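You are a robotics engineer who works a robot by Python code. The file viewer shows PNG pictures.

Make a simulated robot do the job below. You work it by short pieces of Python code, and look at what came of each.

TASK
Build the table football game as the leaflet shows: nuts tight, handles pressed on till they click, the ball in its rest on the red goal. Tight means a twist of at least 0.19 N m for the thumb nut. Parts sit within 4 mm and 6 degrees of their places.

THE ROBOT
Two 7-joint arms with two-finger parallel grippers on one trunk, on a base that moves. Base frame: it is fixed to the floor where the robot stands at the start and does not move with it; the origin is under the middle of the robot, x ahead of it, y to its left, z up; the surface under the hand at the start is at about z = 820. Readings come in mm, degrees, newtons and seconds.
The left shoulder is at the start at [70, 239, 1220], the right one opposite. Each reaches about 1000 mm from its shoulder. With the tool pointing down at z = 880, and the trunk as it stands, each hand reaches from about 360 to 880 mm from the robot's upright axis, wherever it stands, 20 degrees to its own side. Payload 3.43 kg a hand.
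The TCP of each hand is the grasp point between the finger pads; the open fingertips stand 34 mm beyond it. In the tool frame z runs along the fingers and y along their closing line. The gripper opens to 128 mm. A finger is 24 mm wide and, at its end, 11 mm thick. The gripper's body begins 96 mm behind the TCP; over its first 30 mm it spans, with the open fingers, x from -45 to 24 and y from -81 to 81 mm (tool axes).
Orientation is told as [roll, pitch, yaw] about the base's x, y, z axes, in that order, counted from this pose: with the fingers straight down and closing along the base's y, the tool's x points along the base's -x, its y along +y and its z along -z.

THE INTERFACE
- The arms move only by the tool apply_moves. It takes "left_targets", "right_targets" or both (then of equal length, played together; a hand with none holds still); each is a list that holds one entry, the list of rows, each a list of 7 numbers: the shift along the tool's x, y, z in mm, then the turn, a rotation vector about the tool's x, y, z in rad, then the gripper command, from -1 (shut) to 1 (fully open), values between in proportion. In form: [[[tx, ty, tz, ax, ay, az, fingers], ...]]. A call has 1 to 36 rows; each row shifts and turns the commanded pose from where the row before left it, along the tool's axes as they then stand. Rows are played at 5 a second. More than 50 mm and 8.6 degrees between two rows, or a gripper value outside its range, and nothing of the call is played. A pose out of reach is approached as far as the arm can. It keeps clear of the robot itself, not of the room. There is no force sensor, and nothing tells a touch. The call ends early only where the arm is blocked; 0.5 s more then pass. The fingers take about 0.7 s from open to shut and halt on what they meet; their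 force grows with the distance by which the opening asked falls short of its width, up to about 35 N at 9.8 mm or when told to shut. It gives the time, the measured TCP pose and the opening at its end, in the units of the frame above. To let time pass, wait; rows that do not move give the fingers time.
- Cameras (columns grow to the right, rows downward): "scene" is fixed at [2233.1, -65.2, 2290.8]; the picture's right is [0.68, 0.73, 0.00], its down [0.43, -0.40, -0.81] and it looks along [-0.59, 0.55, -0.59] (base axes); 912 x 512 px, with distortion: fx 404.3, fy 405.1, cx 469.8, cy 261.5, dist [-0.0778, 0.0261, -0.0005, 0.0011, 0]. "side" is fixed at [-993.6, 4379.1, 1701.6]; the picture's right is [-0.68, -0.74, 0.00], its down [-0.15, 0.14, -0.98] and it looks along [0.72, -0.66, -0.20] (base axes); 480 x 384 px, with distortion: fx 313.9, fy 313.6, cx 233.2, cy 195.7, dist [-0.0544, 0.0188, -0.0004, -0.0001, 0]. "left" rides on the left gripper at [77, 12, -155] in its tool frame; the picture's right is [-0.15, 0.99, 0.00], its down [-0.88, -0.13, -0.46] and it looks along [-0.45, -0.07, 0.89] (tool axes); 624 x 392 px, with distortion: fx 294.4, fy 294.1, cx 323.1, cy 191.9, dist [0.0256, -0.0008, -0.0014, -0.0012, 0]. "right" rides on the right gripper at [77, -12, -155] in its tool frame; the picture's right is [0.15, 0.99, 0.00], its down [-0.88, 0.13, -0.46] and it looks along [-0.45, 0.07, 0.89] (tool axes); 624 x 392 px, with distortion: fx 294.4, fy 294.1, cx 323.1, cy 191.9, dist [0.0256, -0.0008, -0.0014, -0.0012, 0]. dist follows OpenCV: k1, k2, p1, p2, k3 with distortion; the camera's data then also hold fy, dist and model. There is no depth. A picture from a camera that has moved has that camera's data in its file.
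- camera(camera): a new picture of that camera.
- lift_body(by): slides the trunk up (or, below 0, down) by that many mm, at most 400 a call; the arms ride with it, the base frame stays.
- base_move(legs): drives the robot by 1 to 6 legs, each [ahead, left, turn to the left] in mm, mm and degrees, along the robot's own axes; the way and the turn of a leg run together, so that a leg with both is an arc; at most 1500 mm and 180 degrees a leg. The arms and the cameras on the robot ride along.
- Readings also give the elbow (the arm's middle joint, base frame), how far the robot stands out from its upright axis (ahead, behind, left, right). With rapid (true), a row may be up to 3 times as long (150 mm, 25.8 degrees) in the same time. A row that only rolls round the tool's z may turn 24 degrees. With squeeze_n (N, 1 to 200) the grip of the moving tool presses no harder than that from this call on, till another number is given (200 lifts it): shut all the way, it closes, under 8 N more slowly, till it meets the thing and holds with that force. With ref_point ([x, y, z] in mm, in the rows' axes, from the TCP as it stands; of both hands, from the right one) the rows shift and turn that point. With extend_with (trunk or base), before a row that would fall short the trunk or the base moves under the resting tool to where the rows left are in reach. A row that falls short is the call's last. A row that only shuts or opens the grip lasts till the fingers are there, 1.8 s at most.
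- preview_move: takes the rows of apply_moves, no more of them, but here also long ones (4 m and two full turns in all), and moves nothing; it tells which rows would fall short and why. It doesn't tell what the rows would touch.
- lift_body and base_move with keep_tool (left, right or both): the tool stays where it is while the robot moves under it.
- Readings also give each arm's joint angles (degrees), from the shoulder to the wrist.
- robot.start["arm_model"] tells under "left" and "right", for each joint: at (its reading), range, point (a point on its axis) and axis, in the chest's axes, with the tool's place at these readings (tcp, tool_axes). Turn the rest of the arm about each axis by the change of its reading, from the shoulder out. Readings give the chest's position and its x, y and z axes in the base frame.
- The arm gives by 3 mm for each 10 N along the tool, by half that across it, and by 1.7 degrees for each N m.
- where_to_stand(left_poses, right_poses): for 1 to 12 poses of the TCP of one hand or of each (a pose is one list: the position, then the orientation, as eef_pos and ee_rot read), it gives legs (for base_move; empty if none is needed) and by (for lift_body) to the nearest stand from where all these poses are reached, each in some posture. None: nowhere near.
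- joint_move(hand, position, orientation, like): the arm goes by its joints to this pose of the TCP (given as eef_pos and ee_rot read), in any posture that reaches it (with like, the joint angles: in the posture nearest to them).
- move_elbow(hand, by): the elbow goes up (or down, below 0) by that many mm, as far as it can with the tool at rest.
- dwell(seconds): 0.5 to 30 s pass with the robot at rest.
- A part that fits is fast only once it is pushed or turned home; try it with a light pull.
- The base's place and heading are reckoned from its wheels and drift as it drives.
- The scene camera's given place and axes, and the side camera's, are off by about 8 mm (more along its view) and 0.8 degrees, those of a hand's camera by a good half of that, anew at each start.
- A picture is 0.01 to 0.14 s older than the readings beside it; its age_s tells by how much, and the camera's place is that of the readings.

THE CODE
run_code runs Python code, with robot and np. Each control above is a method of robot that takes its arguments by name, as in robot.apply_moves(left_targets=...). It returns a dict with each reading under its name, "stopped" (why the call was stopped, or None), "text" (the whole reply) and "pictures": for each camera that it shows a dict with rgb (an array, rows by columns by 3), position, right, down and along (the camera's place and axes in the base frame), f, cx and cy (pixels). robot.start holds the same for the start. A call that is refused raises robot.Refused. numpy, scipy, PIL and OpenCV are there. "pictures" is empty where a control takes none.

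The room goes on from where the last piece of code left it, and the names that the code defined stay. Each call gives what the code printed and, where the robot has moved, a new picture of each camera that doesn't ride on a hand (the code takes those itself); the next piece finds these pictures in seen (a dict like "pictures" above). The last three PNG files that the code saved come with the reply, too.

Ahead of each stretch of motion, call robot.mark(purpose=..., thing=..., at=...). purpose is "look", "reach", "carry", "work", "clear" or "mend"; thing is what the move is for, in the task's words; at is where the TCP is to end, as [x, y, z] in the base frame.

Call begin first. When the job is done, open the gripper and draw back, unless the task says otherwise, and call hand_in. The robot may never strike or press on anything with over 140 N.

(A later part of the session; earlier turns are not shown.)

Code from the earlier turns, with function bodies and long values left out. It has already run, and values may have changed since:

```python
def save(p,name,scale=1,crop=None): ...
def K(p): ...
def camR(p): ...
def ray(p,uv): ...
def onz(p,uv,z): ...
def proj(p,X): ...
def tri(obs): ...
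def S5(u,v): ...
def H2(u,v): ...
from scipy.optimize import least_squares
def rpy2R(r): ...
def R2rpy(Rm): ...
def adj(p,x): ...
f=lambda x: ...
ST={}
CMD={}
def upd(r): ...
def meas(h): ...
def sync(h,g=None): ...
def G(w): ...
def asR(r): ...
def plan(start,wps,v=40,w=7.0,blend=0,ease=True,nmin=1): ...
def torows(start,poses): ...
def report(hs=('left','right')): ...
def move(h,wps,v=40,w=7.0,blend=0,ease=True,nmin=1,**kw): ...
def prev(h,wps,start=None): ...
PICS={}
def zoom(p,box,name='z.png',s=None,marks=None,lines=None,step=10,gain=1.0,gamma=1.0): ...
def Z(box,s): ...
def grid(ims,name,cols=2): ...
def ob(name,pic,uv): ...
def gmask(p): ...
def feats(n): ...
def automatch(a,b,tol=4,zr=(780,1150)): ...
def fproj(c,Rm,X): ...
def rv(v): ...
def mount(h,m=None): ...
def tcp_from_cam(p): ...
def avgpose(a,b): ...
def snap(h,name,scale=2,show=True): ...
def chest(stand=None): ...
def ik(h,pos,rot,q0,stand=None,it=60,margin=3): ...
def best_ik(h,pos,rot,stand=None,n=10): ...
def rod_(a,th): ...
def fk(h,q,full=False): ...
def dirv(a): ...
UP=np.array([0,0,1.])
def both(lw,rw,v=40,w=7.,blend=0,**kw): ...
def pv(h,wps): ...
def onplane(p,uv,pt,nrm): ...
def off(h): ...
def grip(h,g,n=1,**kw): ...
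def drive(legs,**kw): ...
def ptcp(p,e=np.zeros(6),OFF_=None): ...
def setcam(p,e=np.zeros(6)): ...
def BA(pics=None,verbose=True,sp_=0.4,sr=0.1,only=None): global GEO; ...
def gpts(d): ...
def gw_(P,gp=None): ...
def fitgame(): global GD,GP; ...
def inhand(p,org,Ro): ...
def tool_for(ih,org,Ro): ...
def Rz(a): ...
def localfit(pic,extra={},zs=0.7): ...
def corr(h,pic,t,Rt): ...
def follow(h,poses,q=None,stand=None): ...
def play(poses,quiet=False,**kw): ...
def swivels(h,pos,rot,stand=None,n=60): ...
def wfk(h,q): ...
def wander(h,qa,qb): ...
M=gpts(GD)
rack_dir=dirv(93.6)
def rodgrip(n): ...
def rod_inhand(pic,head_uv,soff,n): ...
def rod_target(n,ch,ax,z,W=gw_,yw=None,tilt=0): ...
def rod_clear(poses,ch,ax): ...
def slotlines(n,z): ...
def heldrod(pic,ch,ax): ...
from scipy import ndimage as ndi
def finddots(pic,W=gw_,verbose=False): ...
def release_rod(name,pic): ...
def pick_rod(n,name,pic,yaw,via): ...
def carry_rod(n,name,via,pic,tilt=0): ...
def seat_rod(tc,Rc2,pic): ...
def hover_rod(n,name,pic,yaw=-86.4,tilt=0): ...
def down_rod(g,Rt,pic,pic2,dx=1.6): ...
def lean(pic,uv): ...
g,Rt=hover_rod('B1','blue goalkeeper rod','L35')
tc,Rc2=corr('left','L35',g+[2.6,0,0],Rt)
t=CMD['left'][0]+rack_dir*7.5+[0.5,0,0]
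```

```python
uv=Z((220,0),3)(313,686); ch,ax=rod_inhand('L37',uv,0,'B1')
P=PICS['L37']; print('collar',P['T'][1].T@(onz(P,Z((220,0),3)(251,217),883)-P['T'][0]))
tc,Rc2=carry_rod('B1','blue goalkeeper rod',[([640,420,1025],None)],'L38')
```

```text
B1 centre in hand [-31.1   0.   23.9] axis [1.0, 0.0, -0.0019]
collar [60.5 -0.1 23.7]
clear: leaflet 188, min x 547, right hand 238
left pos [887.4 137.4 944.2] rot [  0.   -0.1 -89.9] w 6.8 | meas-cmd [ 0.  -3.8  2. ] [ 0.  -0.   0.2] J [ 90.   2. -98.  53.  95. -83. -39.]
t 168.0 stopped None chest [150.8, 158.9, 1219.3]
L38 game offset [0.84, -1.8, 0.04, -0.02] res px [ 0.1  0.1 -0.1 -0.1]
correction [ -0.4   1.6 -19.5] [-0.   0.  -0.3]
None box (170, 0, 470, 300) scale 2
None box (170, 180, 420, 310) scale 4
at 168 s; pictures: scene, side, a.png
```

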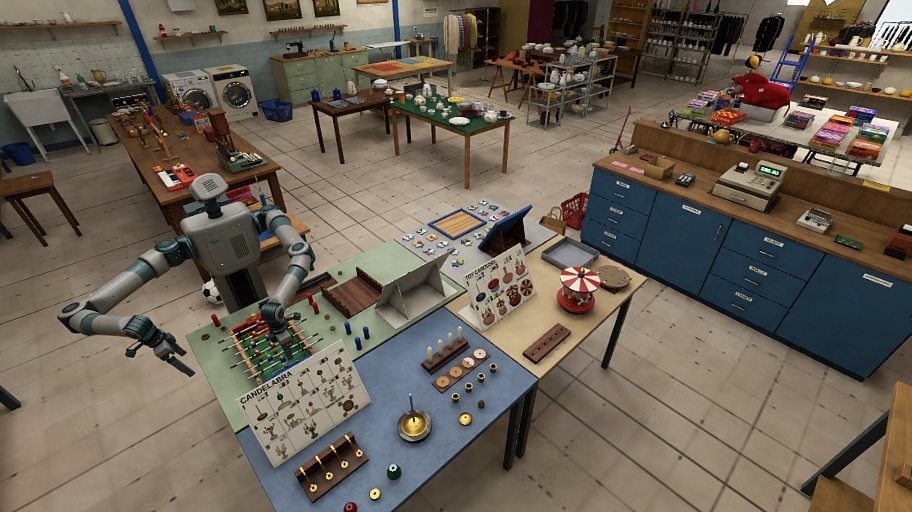

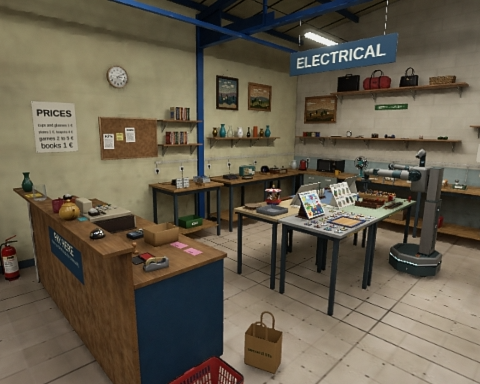

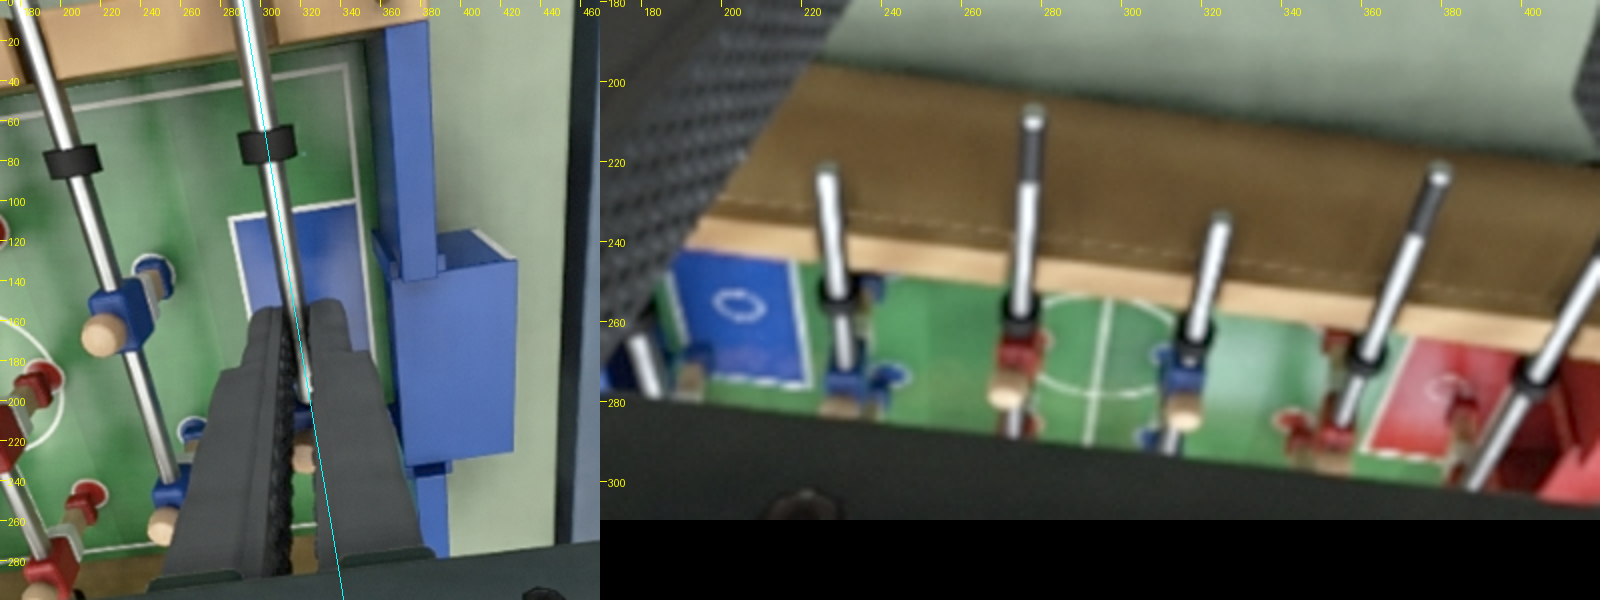

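```python
seat_rod(tc+[0.3,0,0.5],Rz(0.2)@Rc2,'L39'); zoom('L39',(170,0,470,200),'a.png',s=3,gamma=.7,step=20)
grid([zoom('L17',(455,40,585,125),None,s=6,gamma=.5),zoom('R2',(235,210,335,295),None,s=6,gamma=.5),zoom('L3',(5,125,85,210),None,s=6,gamma=.5),zoom('L13',(260,130,380,215),None,s=6,gamma=.5)],'c.png',2)
```

```text
left pos [887.1 138.9 926.8] rot [  0.   -0.2 -90. ] w 6.8 | meas-cmd [-0.2 -3.9  4.6] [-0.1 -0.   0.2] J [ 89.   1. -99.  52.  94. -82. -40.]
t 169.4 stopped None chest [150.4, 158.8, 1219.4]
rod ends [888.7 -47.1 901.8 888.7 295.9 901.6]
b.png box (170, 180, 420, 310) scale 5
a.png box (170, 0, 470, 200) scale 3
None box (455, 40, 585, 125) scale 6
None box (235, 210, 335, 295) scale 6
None box (5, 125, 85, 210) scale 6
None box (260, 130, 380, 215) scale 6
at 169 s; pictures: scene, side, b.png, a.png, c.png
```

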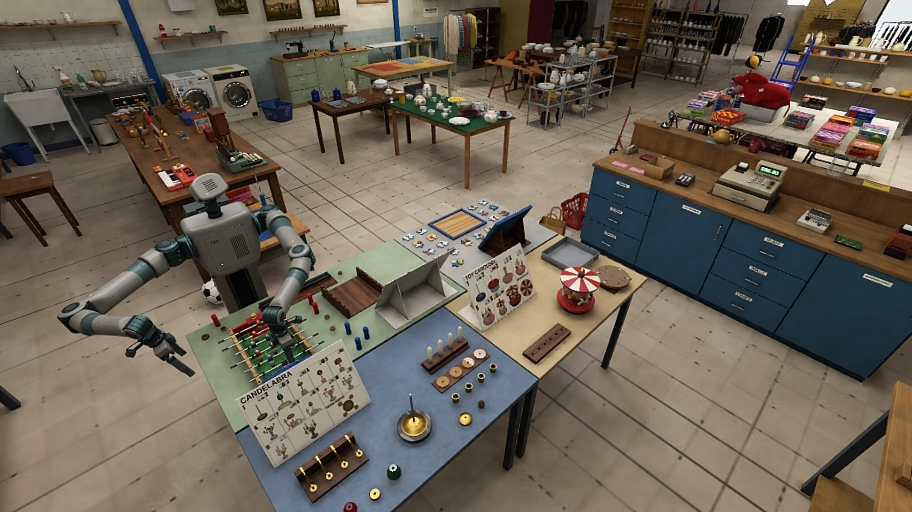

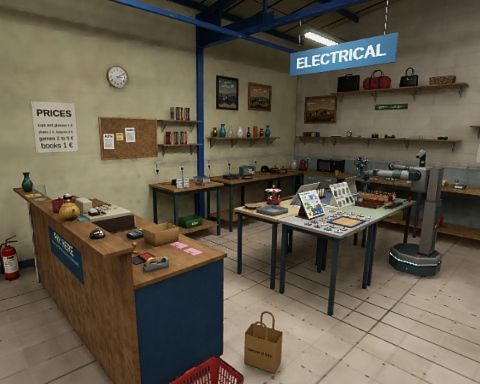

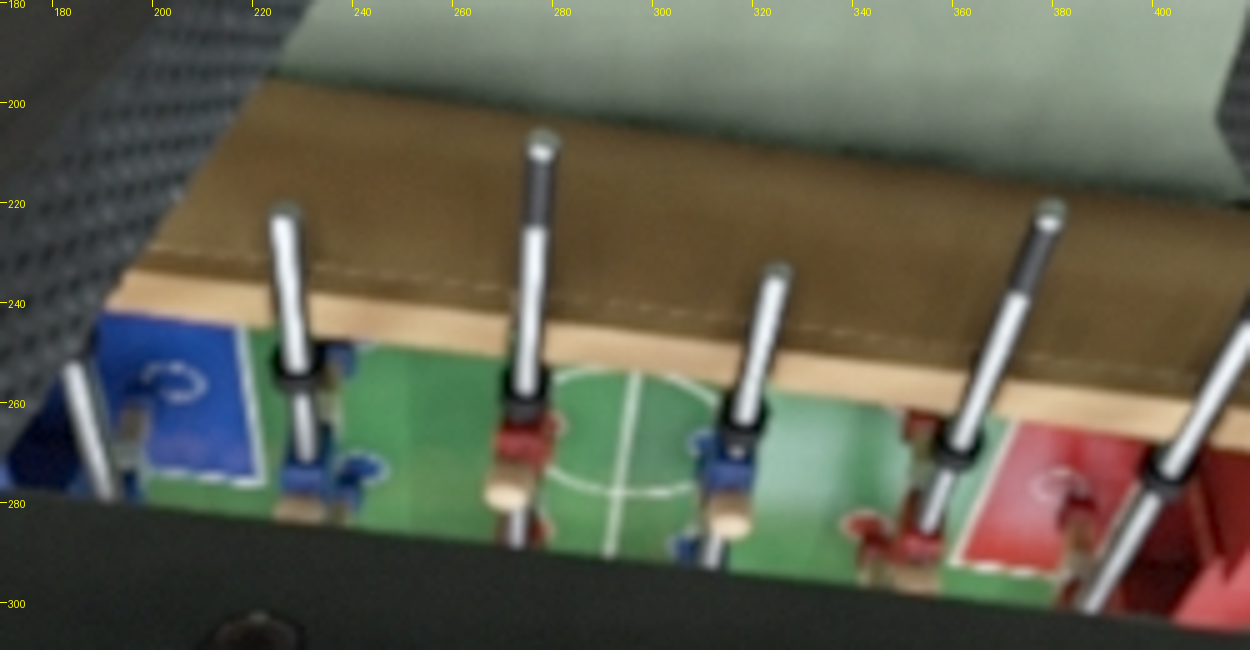

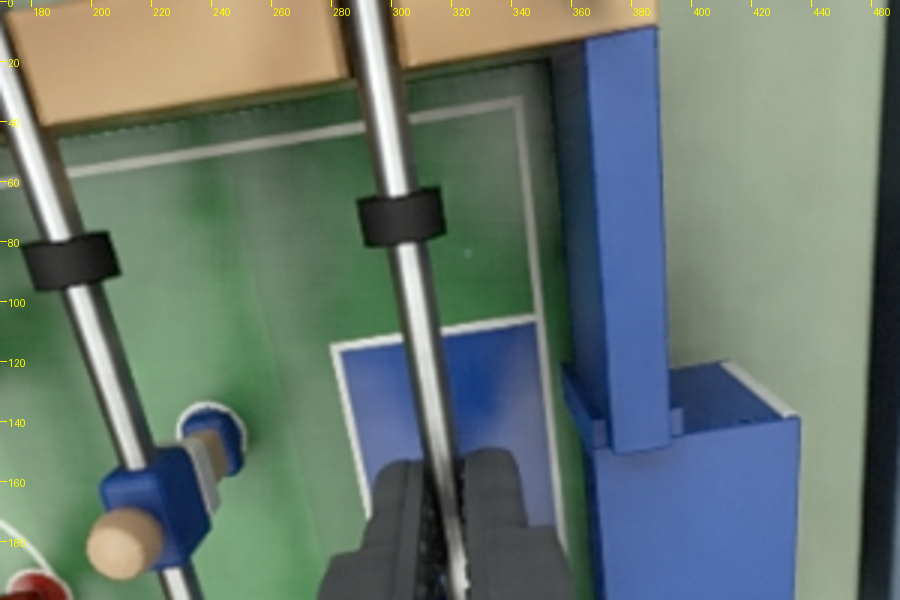

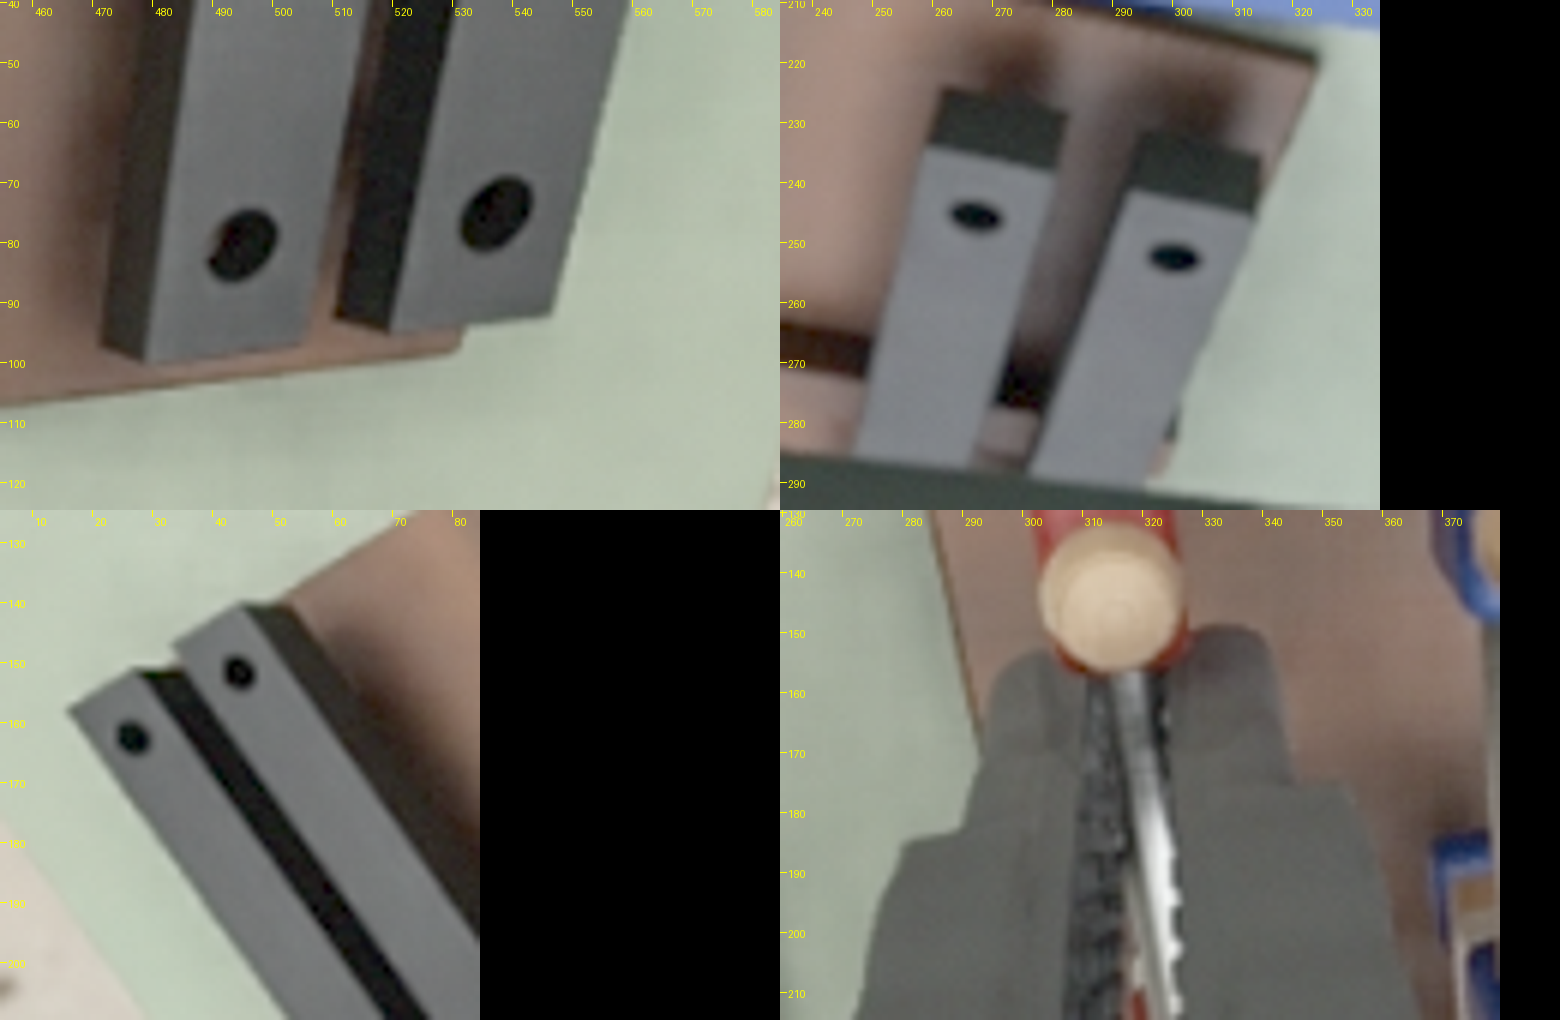

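```python
P=PICS['L17']; A_=Z((455,40),6)
for n,uv in dict(s2b=(242,245),s1b=(496,213),s2c1=(145,366),s2c2=(303,346),s1c1=(389,336),s1c2=(552,314),s2e1=(193,0),s2e2=(364,0),s1e1=(453,0),s1e2=(629,0)).items(): print(n,onz(P,A_(*uv),847.6))
print('hole dia',np.linalg.norm(onz(P,A_(206,255),847.6)-onz(P,A_(279,236),847.6)))
c=onz(P,A_(389,336),847.6); print('bottom',[(z,onz(P,A_(333,318),z)) for z in(836,838,840)],c)
P=PICS['R2']; A_=Z((235,210),6)
for n,uv in dict(s2a=(975,216),s1a=(1174,257),s2c1=(925,143),s2c2=(1058,173),s1c1=(1128,187),s1c2=(1256,217)).items(): print(n,onz(P,A_(uv[0]-780,uv[1]),847.6))
print('bottom',[(z,onz(P,A_(942-780,87),z)) for z in(836,838,840)])
for h,q0s in(('left',[[90,84,-104,126,82,-79,-44],[60,60,-90,130,60,-70,-20],[120,60,-130,130,110,-60,-20]]),('right',[[85,0,-90,120,90,-85,30],[100,-15,-120,120,110,-60,30]])):
  for st in[(147,160,0,0),(147,160,0,120),(147,160,0,235),(100,160,0,235),(50,160,0,120),(20,160,0,0)]:
    o=[]
    for tl in(0,10,28):
        Rt=rod_(dirv(91),np.radians(tl))@rpy2R([0,0,-89 if h=='left' else 91]); t=np.array([372,372,839])-Rt[:,2]*34
        rs=[ik(h,t,Rt,q,st,margin=1) for q in q0s]; q,e,el=min(rs,key=lambda r:r[1]); o.append(f'{tl}: e{e:.0f} {q.round(0)}')
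    print(h,st,' | '.join(o))
```

```text
s2b [392.6 562.3 847.6]
s1b [365.7 561.7 847.6]
s2c1 [401.1 574.5 847.6]
s2c2 [383.7 573.9 847.6]
s1c1 [374.3 573.8 847.6]
s1c2 [356.8 573.1 847.6]
s2e1 [402.3 537.6 847.6]
s2e2 [384.7 539.3 847.6]
s1e1 [375.5 540.2 847.6]
s1e2 [357.5 542.  847.6]
hole dia 7.709286020555974
bottom [(836, array([374. , 573.6, 836. ])), (838, array([375.2, 573.2, 838. ])), (840, array([376.4, 572.8, 840. ]))] [374.3 573.8 847.6]
s2a [400.9 183.5 847.6]
s1a [373.4 182.8 847.6]
s2c1 [409.6 170.9 847.6]
s2c2 [392.1 170.9 847.6]
s1c1 [382.8 170.5 847.6]
s1c2 [365.3 170.6 847.6]
bottom [(836, array([409.4, 173. , 836. ])), (838, array([409.4, 170.7, 838. ])), (840, array([409.4, 168.3, 840. ]))]
left (147, 160, 0, 0) 0: e97 [ 58.  48. -89. 143.  72. -98.  14.] | 10: e63 [ 62.  50. -90. 143.  79. -92.   9.] | 28: e0 [ 64.  51. -92. 143.  91. -88.   3.]
left (147, 160, 0, 120) 0: e36 [  44.   50. -100.  143.   38.  -91.   10.] | 10: e5 [ 48.  50. -99. 143.  51. -87.   7.] | 28: e0 [  68.   46. -117.  131.   78.  -70.   -3.]
left (147, 160, 0, 235) 0: e0 [  48.   45. -120.  132.   25.  -75.   17.] | 10: e0 [  65.   37. -137.  128.   40.  -59.   22.] | 28: e0 [  71.   32. -139.  115.   76.  -46.   -4.]
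left (100, 160, 0, 235) 0: e0 [  39.   48. -102.  128.   31.  -77.    3.] | 10: e0 [  58.   43. -120.  123.   48.  -65.    5.] | 28: e0 [ 48.  43. -99. 109.  73. -75. -20.]
left (50, 160, 0, 120) 0: e0 [  68.   47. -116.  139.   48.  -76.   12.] | 10: e0 [ 55.  49. -95. 132.  62. -83.  -4.] | 28: e0 [  89.   33. -139.  117.   99.  -51.  -18.]
left (20, 160, 0, 0) 0: e10 [ 67.  51. -88. 143.  70. -92.   4.] | 10: e0 [  84.   49. -106.  138.   82.  -79.   -0.] | 28: e0 [ 70.  47. -89. 122.  98. -92. -14.]
right (147, 160, 0, 0) 0: e0 [  72.  -22. -100.  111.   74.  -94.   43.] | 10: e0 [  82.  -20. -104.  108.   88.  -75.   37.] | 28: e0 [  89.  -18. -112.   98.  115.  -59.   13.]
right (147, 160, 0, 120) 0: e0 [  54.  -17. -105.  103.   56.  -95.   33.] | 10: e0 [  61.  -16. -108.   99.   71.  -82.   29.] | 28: e0 [  77.  -20. -122.   89.  109.  -55.    8.]
right (147, 160, 0, 235) 0: e0 [  56.  -21. -124.   90.   57.  -73.   35.] | 10: e0 [  55.  -18. -119.   86.   67.  -70.   23.] | 28: e0 [  52.  -15. -111.   73.   85.  -70.    0.]
right (100, 160, 0, 235) 0: e0 [  58.  -19. -121.   87.   59.  -72.   28.] | 10: e0 [  66.  -21. -127.   82.   80.  -57.   20.] | 28: e0 [  64.  -21. -128.   67.  110.  -57.  -10.]
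right (50, 160, 0, 120) 0: e0 [  69.  -16. -111.   95.   69.  -78.   26.] | 10: e0 [  67.  -14. -106.   90.   78.  -77.   16.] | 28: e0 [  63.  -13. -101.   76.   94.  -80.   -3.]
right (20, 160, 0, 0) 0: e0 [  80.  -15. -100.  100.   80.  -84.   25.] | 10: e0 [ 78. -13. -97.  94.  88. -84.  16.] | 28: e0 [  88.  -15. -111.   81.  121.  -70.   -6.]
at 169 s; pictures: none, as the robot has not moved
```

```python
release_rod('blue goalkeeper rod','L40'); zoom('L40',(120,0,520,300),'a.png',s=3,gamma=.7,step=20)
report(); print(ST['trunk travel left (down, up)'])
bdir=dirv(91.2); bn=dirv(1.2); BAR1=np.array([369.5,372.2,847.6]); BAR2=np.array([396.8,372.9,847.6])
robot.mark(purpose='reach',thing='strip',at=(BAR1+UP*25).tolist())
def lift(by,**kw):
    r=upd(robot.lift_body(by=by,**kw))
    for h in CMD: sync(h)
    report()
lift(225)
def Rbar(th): return rod_(bdir,np.radians(th))@rpy2R([0,0,-88.8])
def byC(cx,cz,th,w=44):
    Rt=Rbar(th); C=BAR2+bn*(-8.8+cx)+UP*cz; return C-Rt@np.array([0,w/2+11,34.]),Rt
h0=byC(-2.8,45,28); print(h0[0])
pv('left',[([520,330,1080],Rbar(15)),h0,byC(-2.8,-3.3,28),byC(9,-8.5,20),byC(14.5,-9,0),(BAR1+UP*140,None)])
obsR=([732,-165,1090],[0,-10,90]); pv('right',[obsR])
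```

```text
a.png box (120, 0, 520, 300) scale 3
left pos [ 887.2  140.6 1001.9] rot [ -0.1  -0.1 -90. ] w 24.4 | meas-cmd [-0.1 -2.2 -0.3] [0.  0.1 0.2] J [ 95.   2. -98.  53.  99. -87. -39.]
right pos [ 720.7 -216.  1020.8] rot [  0.1 -14.9  90. ] w 126.1 | meas-cmd [ 0.7 -1.   0.8] [-0.1  0.1  0. ] J [ 84.  64. -77. 102. 101. -89. -52.]
t 171.9 stopped None chest [150.8, 158.8, 1219.7]
[-698.0, 242.0]
left pos [ 888.4  141.1 1226.1] rot [ -0.1  -0.2 -90.2] w 24.4 | meas-cmd [0. 0. 0.] [0. 0. 0.] J [ 95.   2. -98.  54.  99. -87. -39.]
right pos [ 722.1 -215.9 1246. ] rot [  0.2 -14.9  90. ] w 126.1 | meas-cmd [0. 0. 0.] [0. 0. 0.] J [ 84.  64. -76. 102. 101. -90. -52.]
t 175.2 stopped None chest [151.2, 157.6, 1440.9]
[372.  372.4 938.1]
left left hand would fall short: row 6 (row 6: joint 4 at its end (1 is at the shoulder); short by 54.0 mm and 0.0 degrees; the last pose is in reach with the trunk moved by -500.0 mm; with extend_with the robot looks for a place from which the rows are in reach)
right every row is in reach
at 175 s; pictures: scene, side, a.png
```

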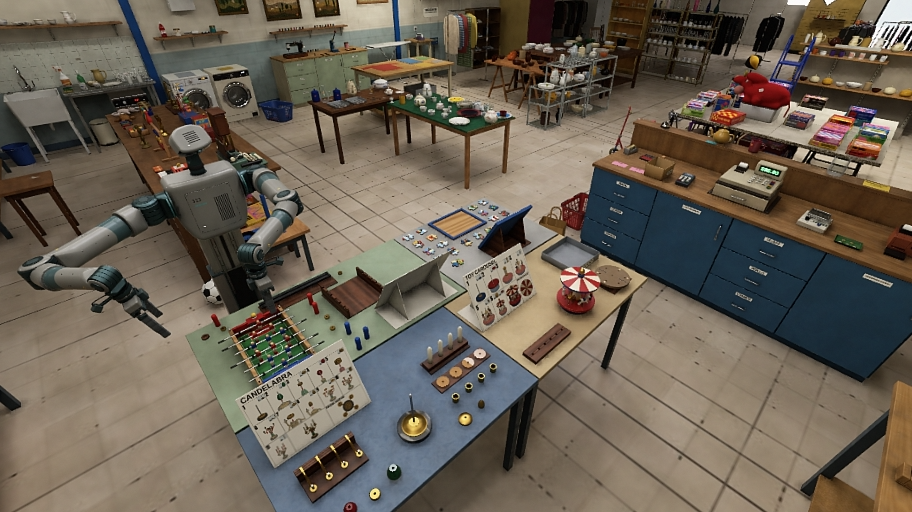

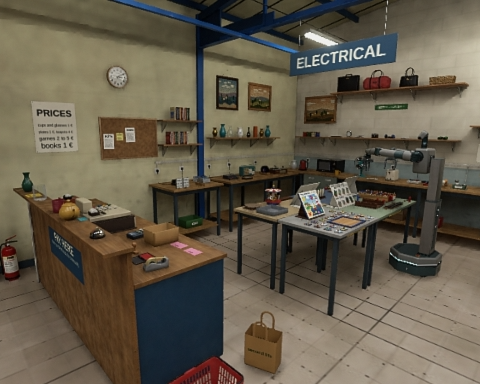

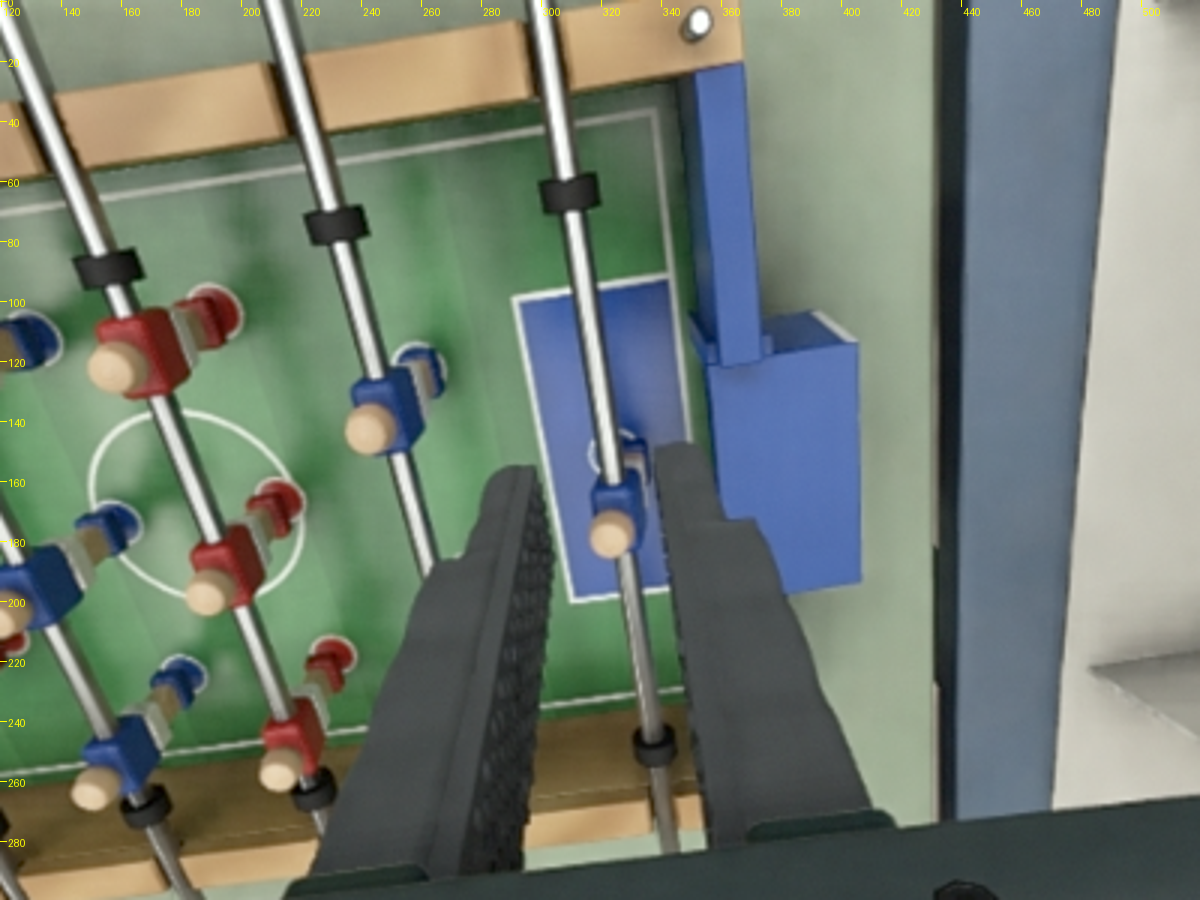

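```python
both([([520,330,1060],Rbar(18),G(44)),(h0[0]+[10,0,25],h0[1]),(h0[0]-UP*20,h0[1],None,15)],[(obsR[0],obsR[1],-0.95)],blend=60)
p=snap('left','L41',show=False); p=snap('right','R19')
def barlines(c,d=bdir,n=bn): return [[c+n*s*8.8+d*k for k in(-202,202)] for s in(1,-1)]
zoom('L41',(170,0,470,300),'a.png',s=4,gamma=.55,lines=barlines(BAR1)+barlines(BAR2),step=20)
```

```text
left pos [371.  371.7 918.7] rot [-27.9   0.  -89. ] w 43.4 | meas-cmd [-1.  -0.7  0.6] [ 0.  -0.1 -0.2] J [  63.   44. -120.  127.   72.  -66.   -2.]
right pos [ 732.3 -163.4 1089.1] rot [  0.2 -10.2  90.1] w 2.9 | meas-cmd [ 0.3  1.6 -0.9] [0.2 0.2 0.1] J [ 72.  56. -83. 101.  86. -77. -47.]
t 180.8 stopped None chest [150.2, 160.8, 1441.6]
a.png box (170, 0, 470, 300) scale 4
at 181 s; pictures: scene, side, R19.png, a.png
```

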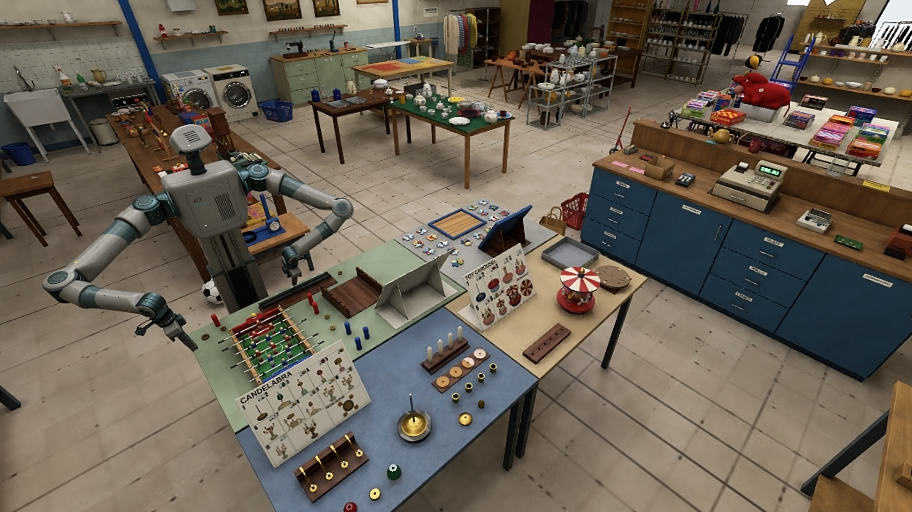

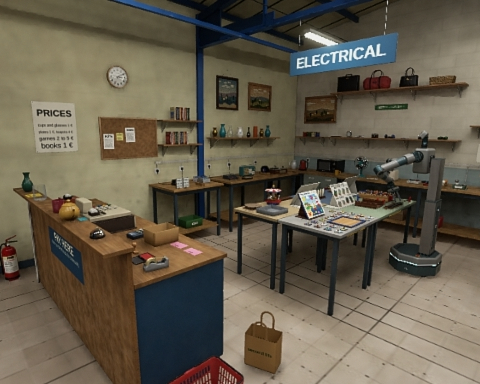

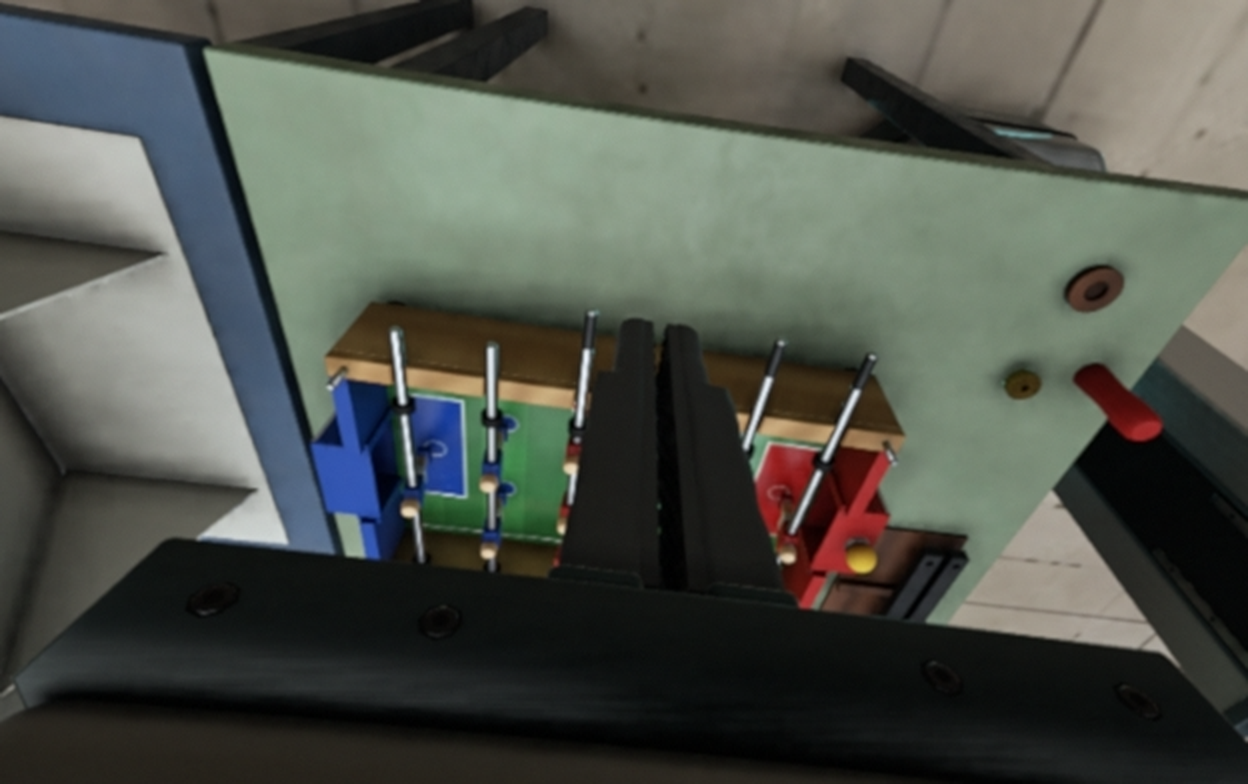

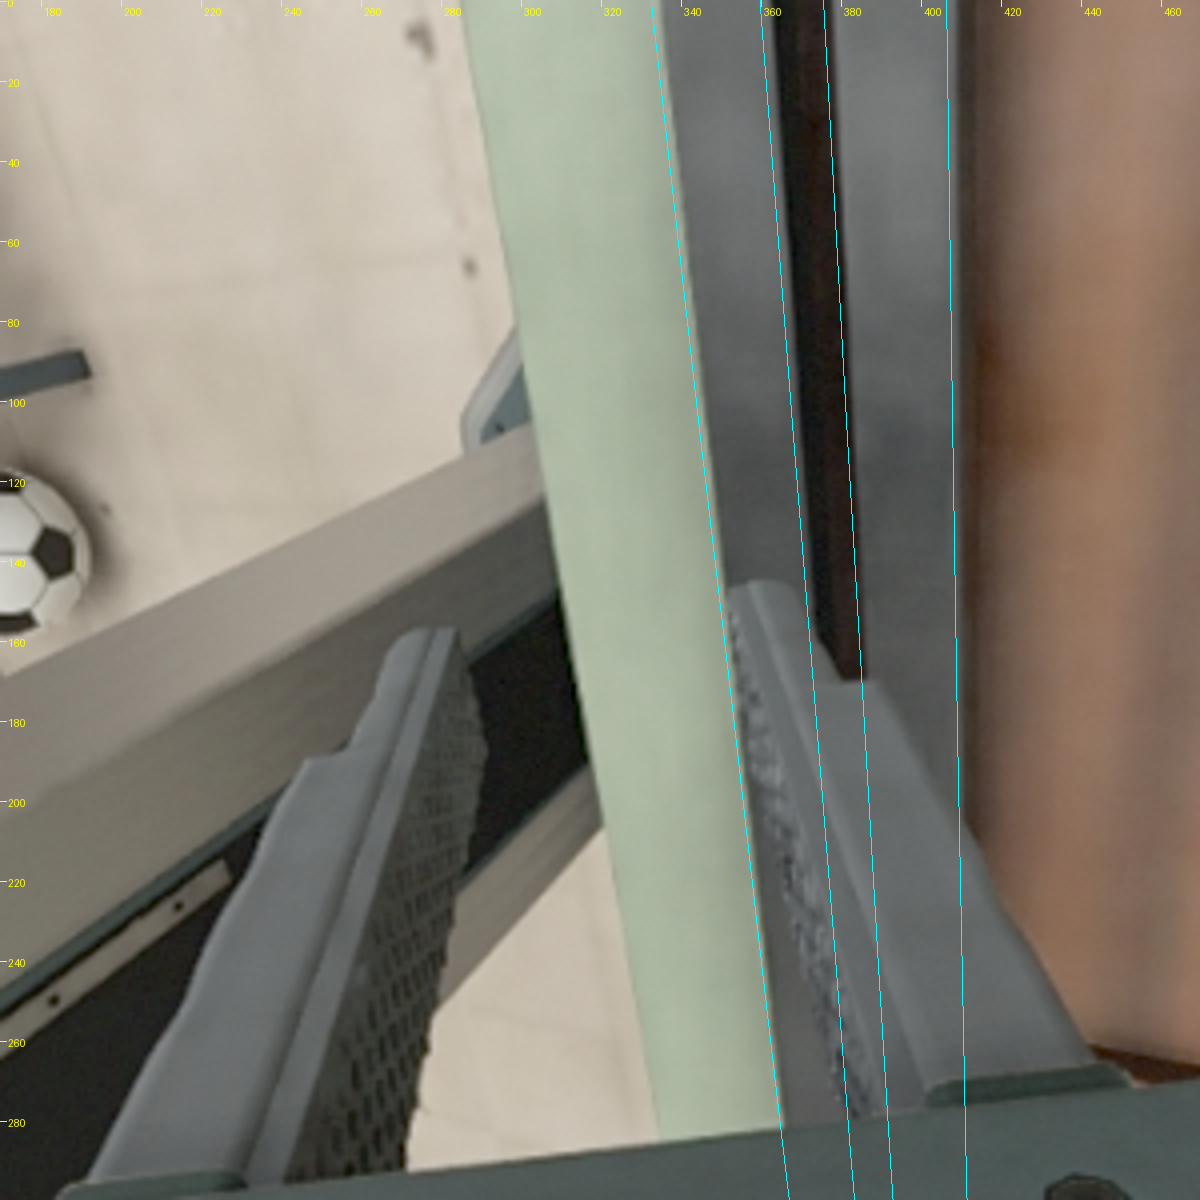

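```python
def cc(h,pic,pose,dx=0): 
    t,Rt=corr(h,pic,pose[0]+bn*dx,pose[1]); return t,Rt
a=cc('left','L41',byC(-2.8,-3.3,28),0.8); o_=a[0]-byC(-2.8,-3.3,28)[0]; print(o_)
move('left',[(a[0],a[1])],v=8)
t0,Rt0=meas('left'); print('corner rel',(t0+Rt0@[0,33,34]-BAR2)@bn+8.8,(t0+Rt0@[0,33,34]-BAR2)[2])
b=byC(7,-7.5,24); move('left',[(b[0]+o_,b[1])],v=4)
p=snap('left','L42',show=False); zoom('L42',(220,0,520,300),'a.png',s=3,gamma=.55,lines=barlines(BAR1)+barlines(BAR2),step=20)
```

```text
[ 0.3  0.7 -0. ]
left pos [372.8 372.1 889.9] rot [-28.    0.1 -88.6] w 43.2 | meas-cmd [ 0.5 -1.   0.1] [ 0.1 -0.2  0. ] J [  61.   43. -120.  122.   71.  -64.   -4.]
t 182.5 stopped None chest [150.2, 160.7, 1441.6]
corner rel -2.036610456740515 -3.2127104092279524
left pos [380.  373.3 883.1] rot [-24.   -0.1 -88.8] w 43.2 | meas-cmd [ 1.   0.1 -1.5] [-0.1 -0.  -0. ] J [  60.   43. -120.  124.   65.  -64.   -2.]
t 183.7 stopped None chest [150.2, 160.7, 1441.6]
a.png box (220, 0, 520, 300) scale 3
at 184 s; pictures: scene, side, a.png
```

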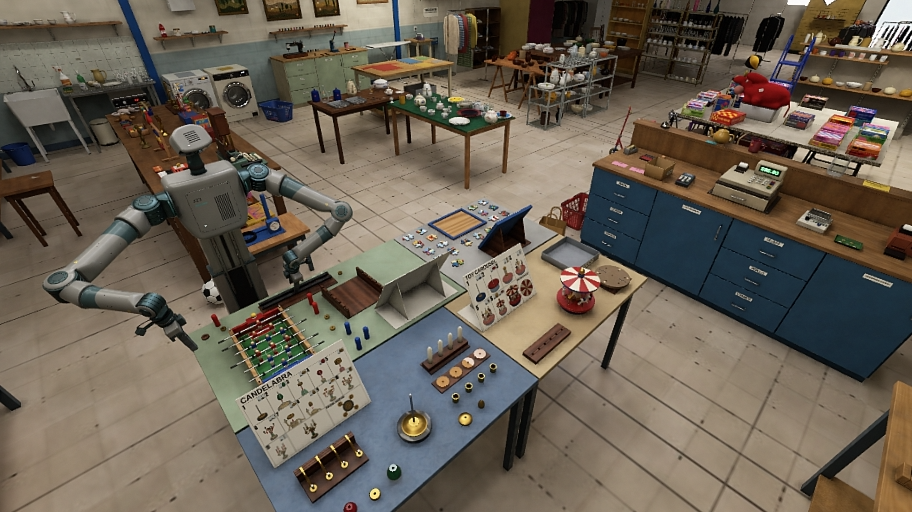

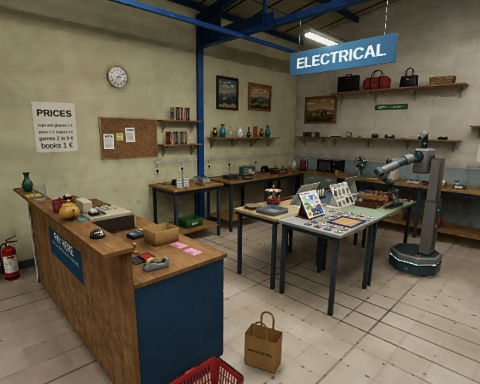

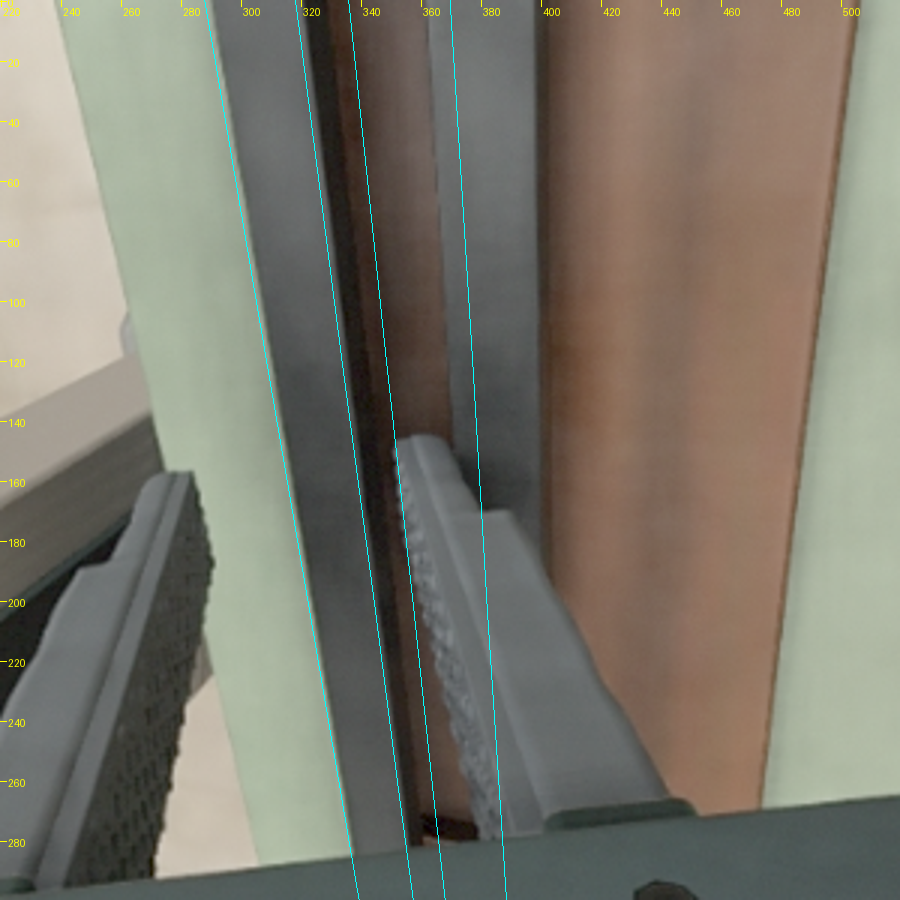

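```python
Rv=rpy2R([0,0,-89.0]); g=BAR1+bn*1.0; g[2]=838.8+34
m=byC(9,-8.5,12,42)
move('left',[(m[0]+[0.3,0,0.7],m[1],G(42)),(g+[0,0,0.7],Rv,G(38))],w=5,blend=5)
p=snap('left','L43',show=False)
grip('left',-1)
p=snap('left','L44',show=False); p=snap('right','R20',show=False)
grid([zoom(n,(230,0,430,300),None,s=3,gamma=.55,lines=barlines(BAR1),step=20) for n in('L43','L44')],'a.png',2)
zoom('R20',(420,250,500,320),'b.png',s=10,gamma=.5)
```

```text
left pos [369.3 372.1 874.7] rot [  0.    0.2 -88.9] w 38.0 | meas-cmd [-1.2 -0.1  1.2] [0.2 0.  0.1] J [  50.   44. -123.  134.   25.  -76.   20.]
t 185.7 stopped None chest [149.8, 160.7, 1442.0]
left pos [369.4 372.6 874.6] rot [  0.3   0.2 -89. ] w 17.1 | meas-cmd [-1.1  0.4  1.1] [ 0.2 -0.3 -0. ] J [  50.   44. -123.  135.   24.  -76.   20.]
t 186.4 stopped None chest [149.7, 160.7, 1442.0]
None box (230, 0, 430, 300) scale 3
None box (230, 0, 430, 300) scale 3
b.png box (420, 250, 500, 320) scale 10
at 186 s; pictures: scene, side, a.png, b.png
```

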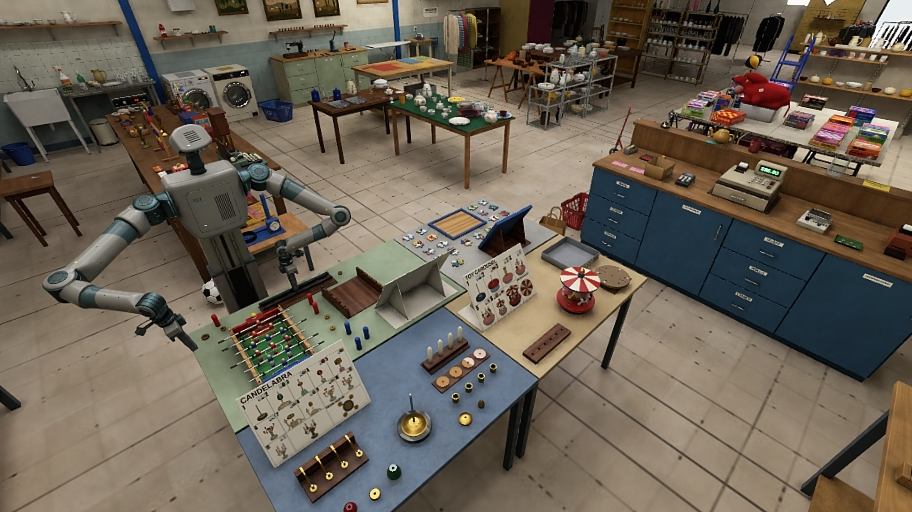

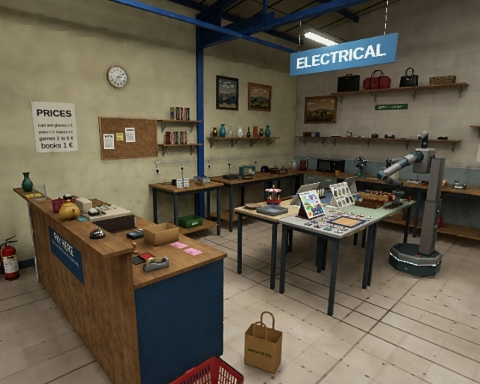

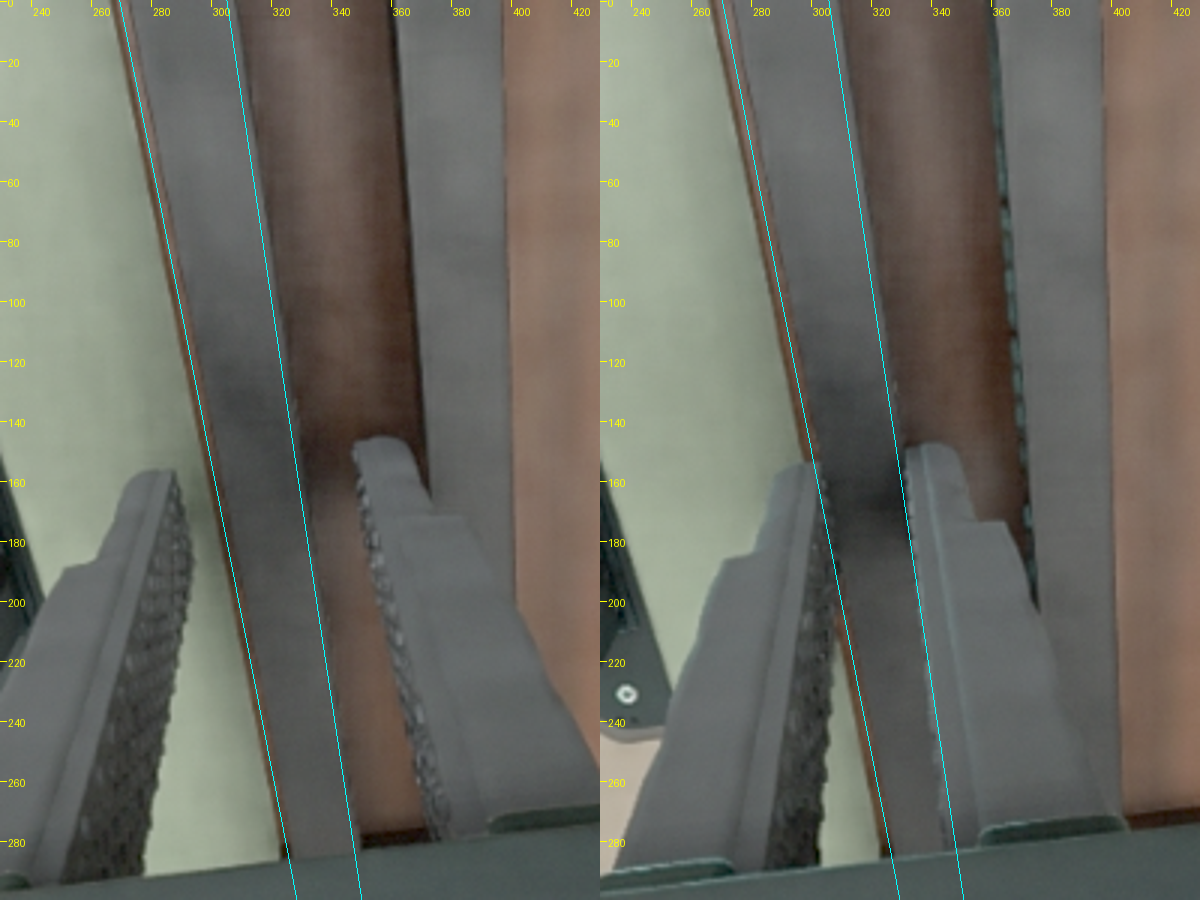

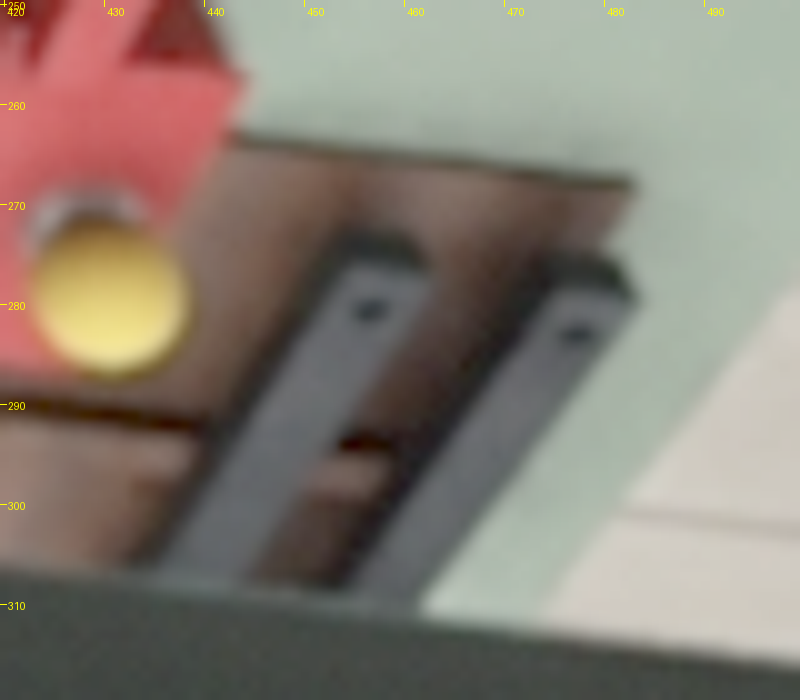

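```python
def edgefit(pic,A,B,z,n=24,R=5,pol=None):
    """find the image edge near 3D segment A-B; return points on plane z"""
    p=PICS[pic]; im=ndi.gaussian_filter(p['rgb'].astype(float)**0.7,(0.6,0.6,0)); out=[]
    for s in np.linspace(0,1,n):
        X=A+(B-A)*s; u=proj(p,X); tg=proj(p,X+(B-A)*0.01)-u; tg/=np.linalg.norm(tg); nr=np.array([-tg[1],tg[0]])
        if not(3<u[0]<620 and 2<u[1]<388): continue
        ks=np.arange(-R,R+.01,.1); pr=np.zeros((len(ks),3))
        for o in(-1.5,-.5,.5,1.5):
            q=u+np.outer(ks,nr)+tg*o; pr+=np.stack([ndi.map_coordinates(im[...,c],[q[:,1],q[:,0]],order=3,mode='nearest',prefilter=False) for c in range(3)],1)
        g=np.linalg.norm(np.gradient(pr,axis=0),axis=1); i=g.argmax()
        if 2<i<len(ks)-3: out.append(onz(p,u+nr*ks[i],z))
    return np.array(out)
def linefit(P,c,d):
    n=np.cross(UP,d); s=(P-c)@d; v=(P-c)@n
    r=least_squares(lambda x:x[0]+x[1]*s-v,[np.median(v),0],loss='cauchy',f_scale=.15); return r.x[0],np.degrees(r.x[1]),np.median(np.abs(r.fun)),len(s)
P=PICS['L44']; A_=Z((230,0),3)
for sd_,rngs in((1,[(20,92),(-95,-40)]),(-1,[(20,92),(-95,-40)])):
    E=np.concatenate([edgefit('L44',BAR1+bn*(sd_*8.8+0.8+0.012*a)+bdir*a,BAR1+bn*(sd_*8.8+0.8+0.012*b)+bdir*b,847.6,R=2.2) for a,b in rngs[:(1 if sd_==1 else 2)]]); print(sd_,np.round(linefit(E,BAR1,bdir),2).tolist())
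print([((onz(P,A_(u-600,v),847.6)-BAR1)@bn).round(2) for u,v in[(735,0),(842,0),(815,440),(902,440),(887,850)]],[((onz(P,A_(u-600,v),847.6)-BAR1)@bdir).round(0) for u,v in[(735,0),(815,440),(887,850)]])
print('holes seen from right',onz(PICS['R20'],Z((420,250),10)(577,333),847.6),onz(PICS['R20'],Z((420,250),10)(369,310),847.6))
zoom('R20',(150,160,200,210),'b.png',s=12,gamma=.6,marks=[gw_(M[k]) for k in M]); zoom('R20',(420,205,470,255),'c.png',s=12,gamma=.6,marks=[gw_(M[k]) for k in M])
```

```text
1 [-9.96, -0.08, 0.04, 23.0]
-1 [7.71, 0.05, 0.18, 25.0]
[np.float64(-6.7), np.float64(10.96), np.float64(-7.67), np.float64(10.24), np.float64(-9.58)] [np.float64(95.0), np.float64(18.0), np.float64(-97.0)]
holes seen from right [374.5 183.9 847.6] [417.4 184.7 847.6]
b.png box (150, 160, 200, 210) scale 12
c.png box (420, 205, 470, 255) scale 12
at 186 s; pictures: b.png, c.png
```

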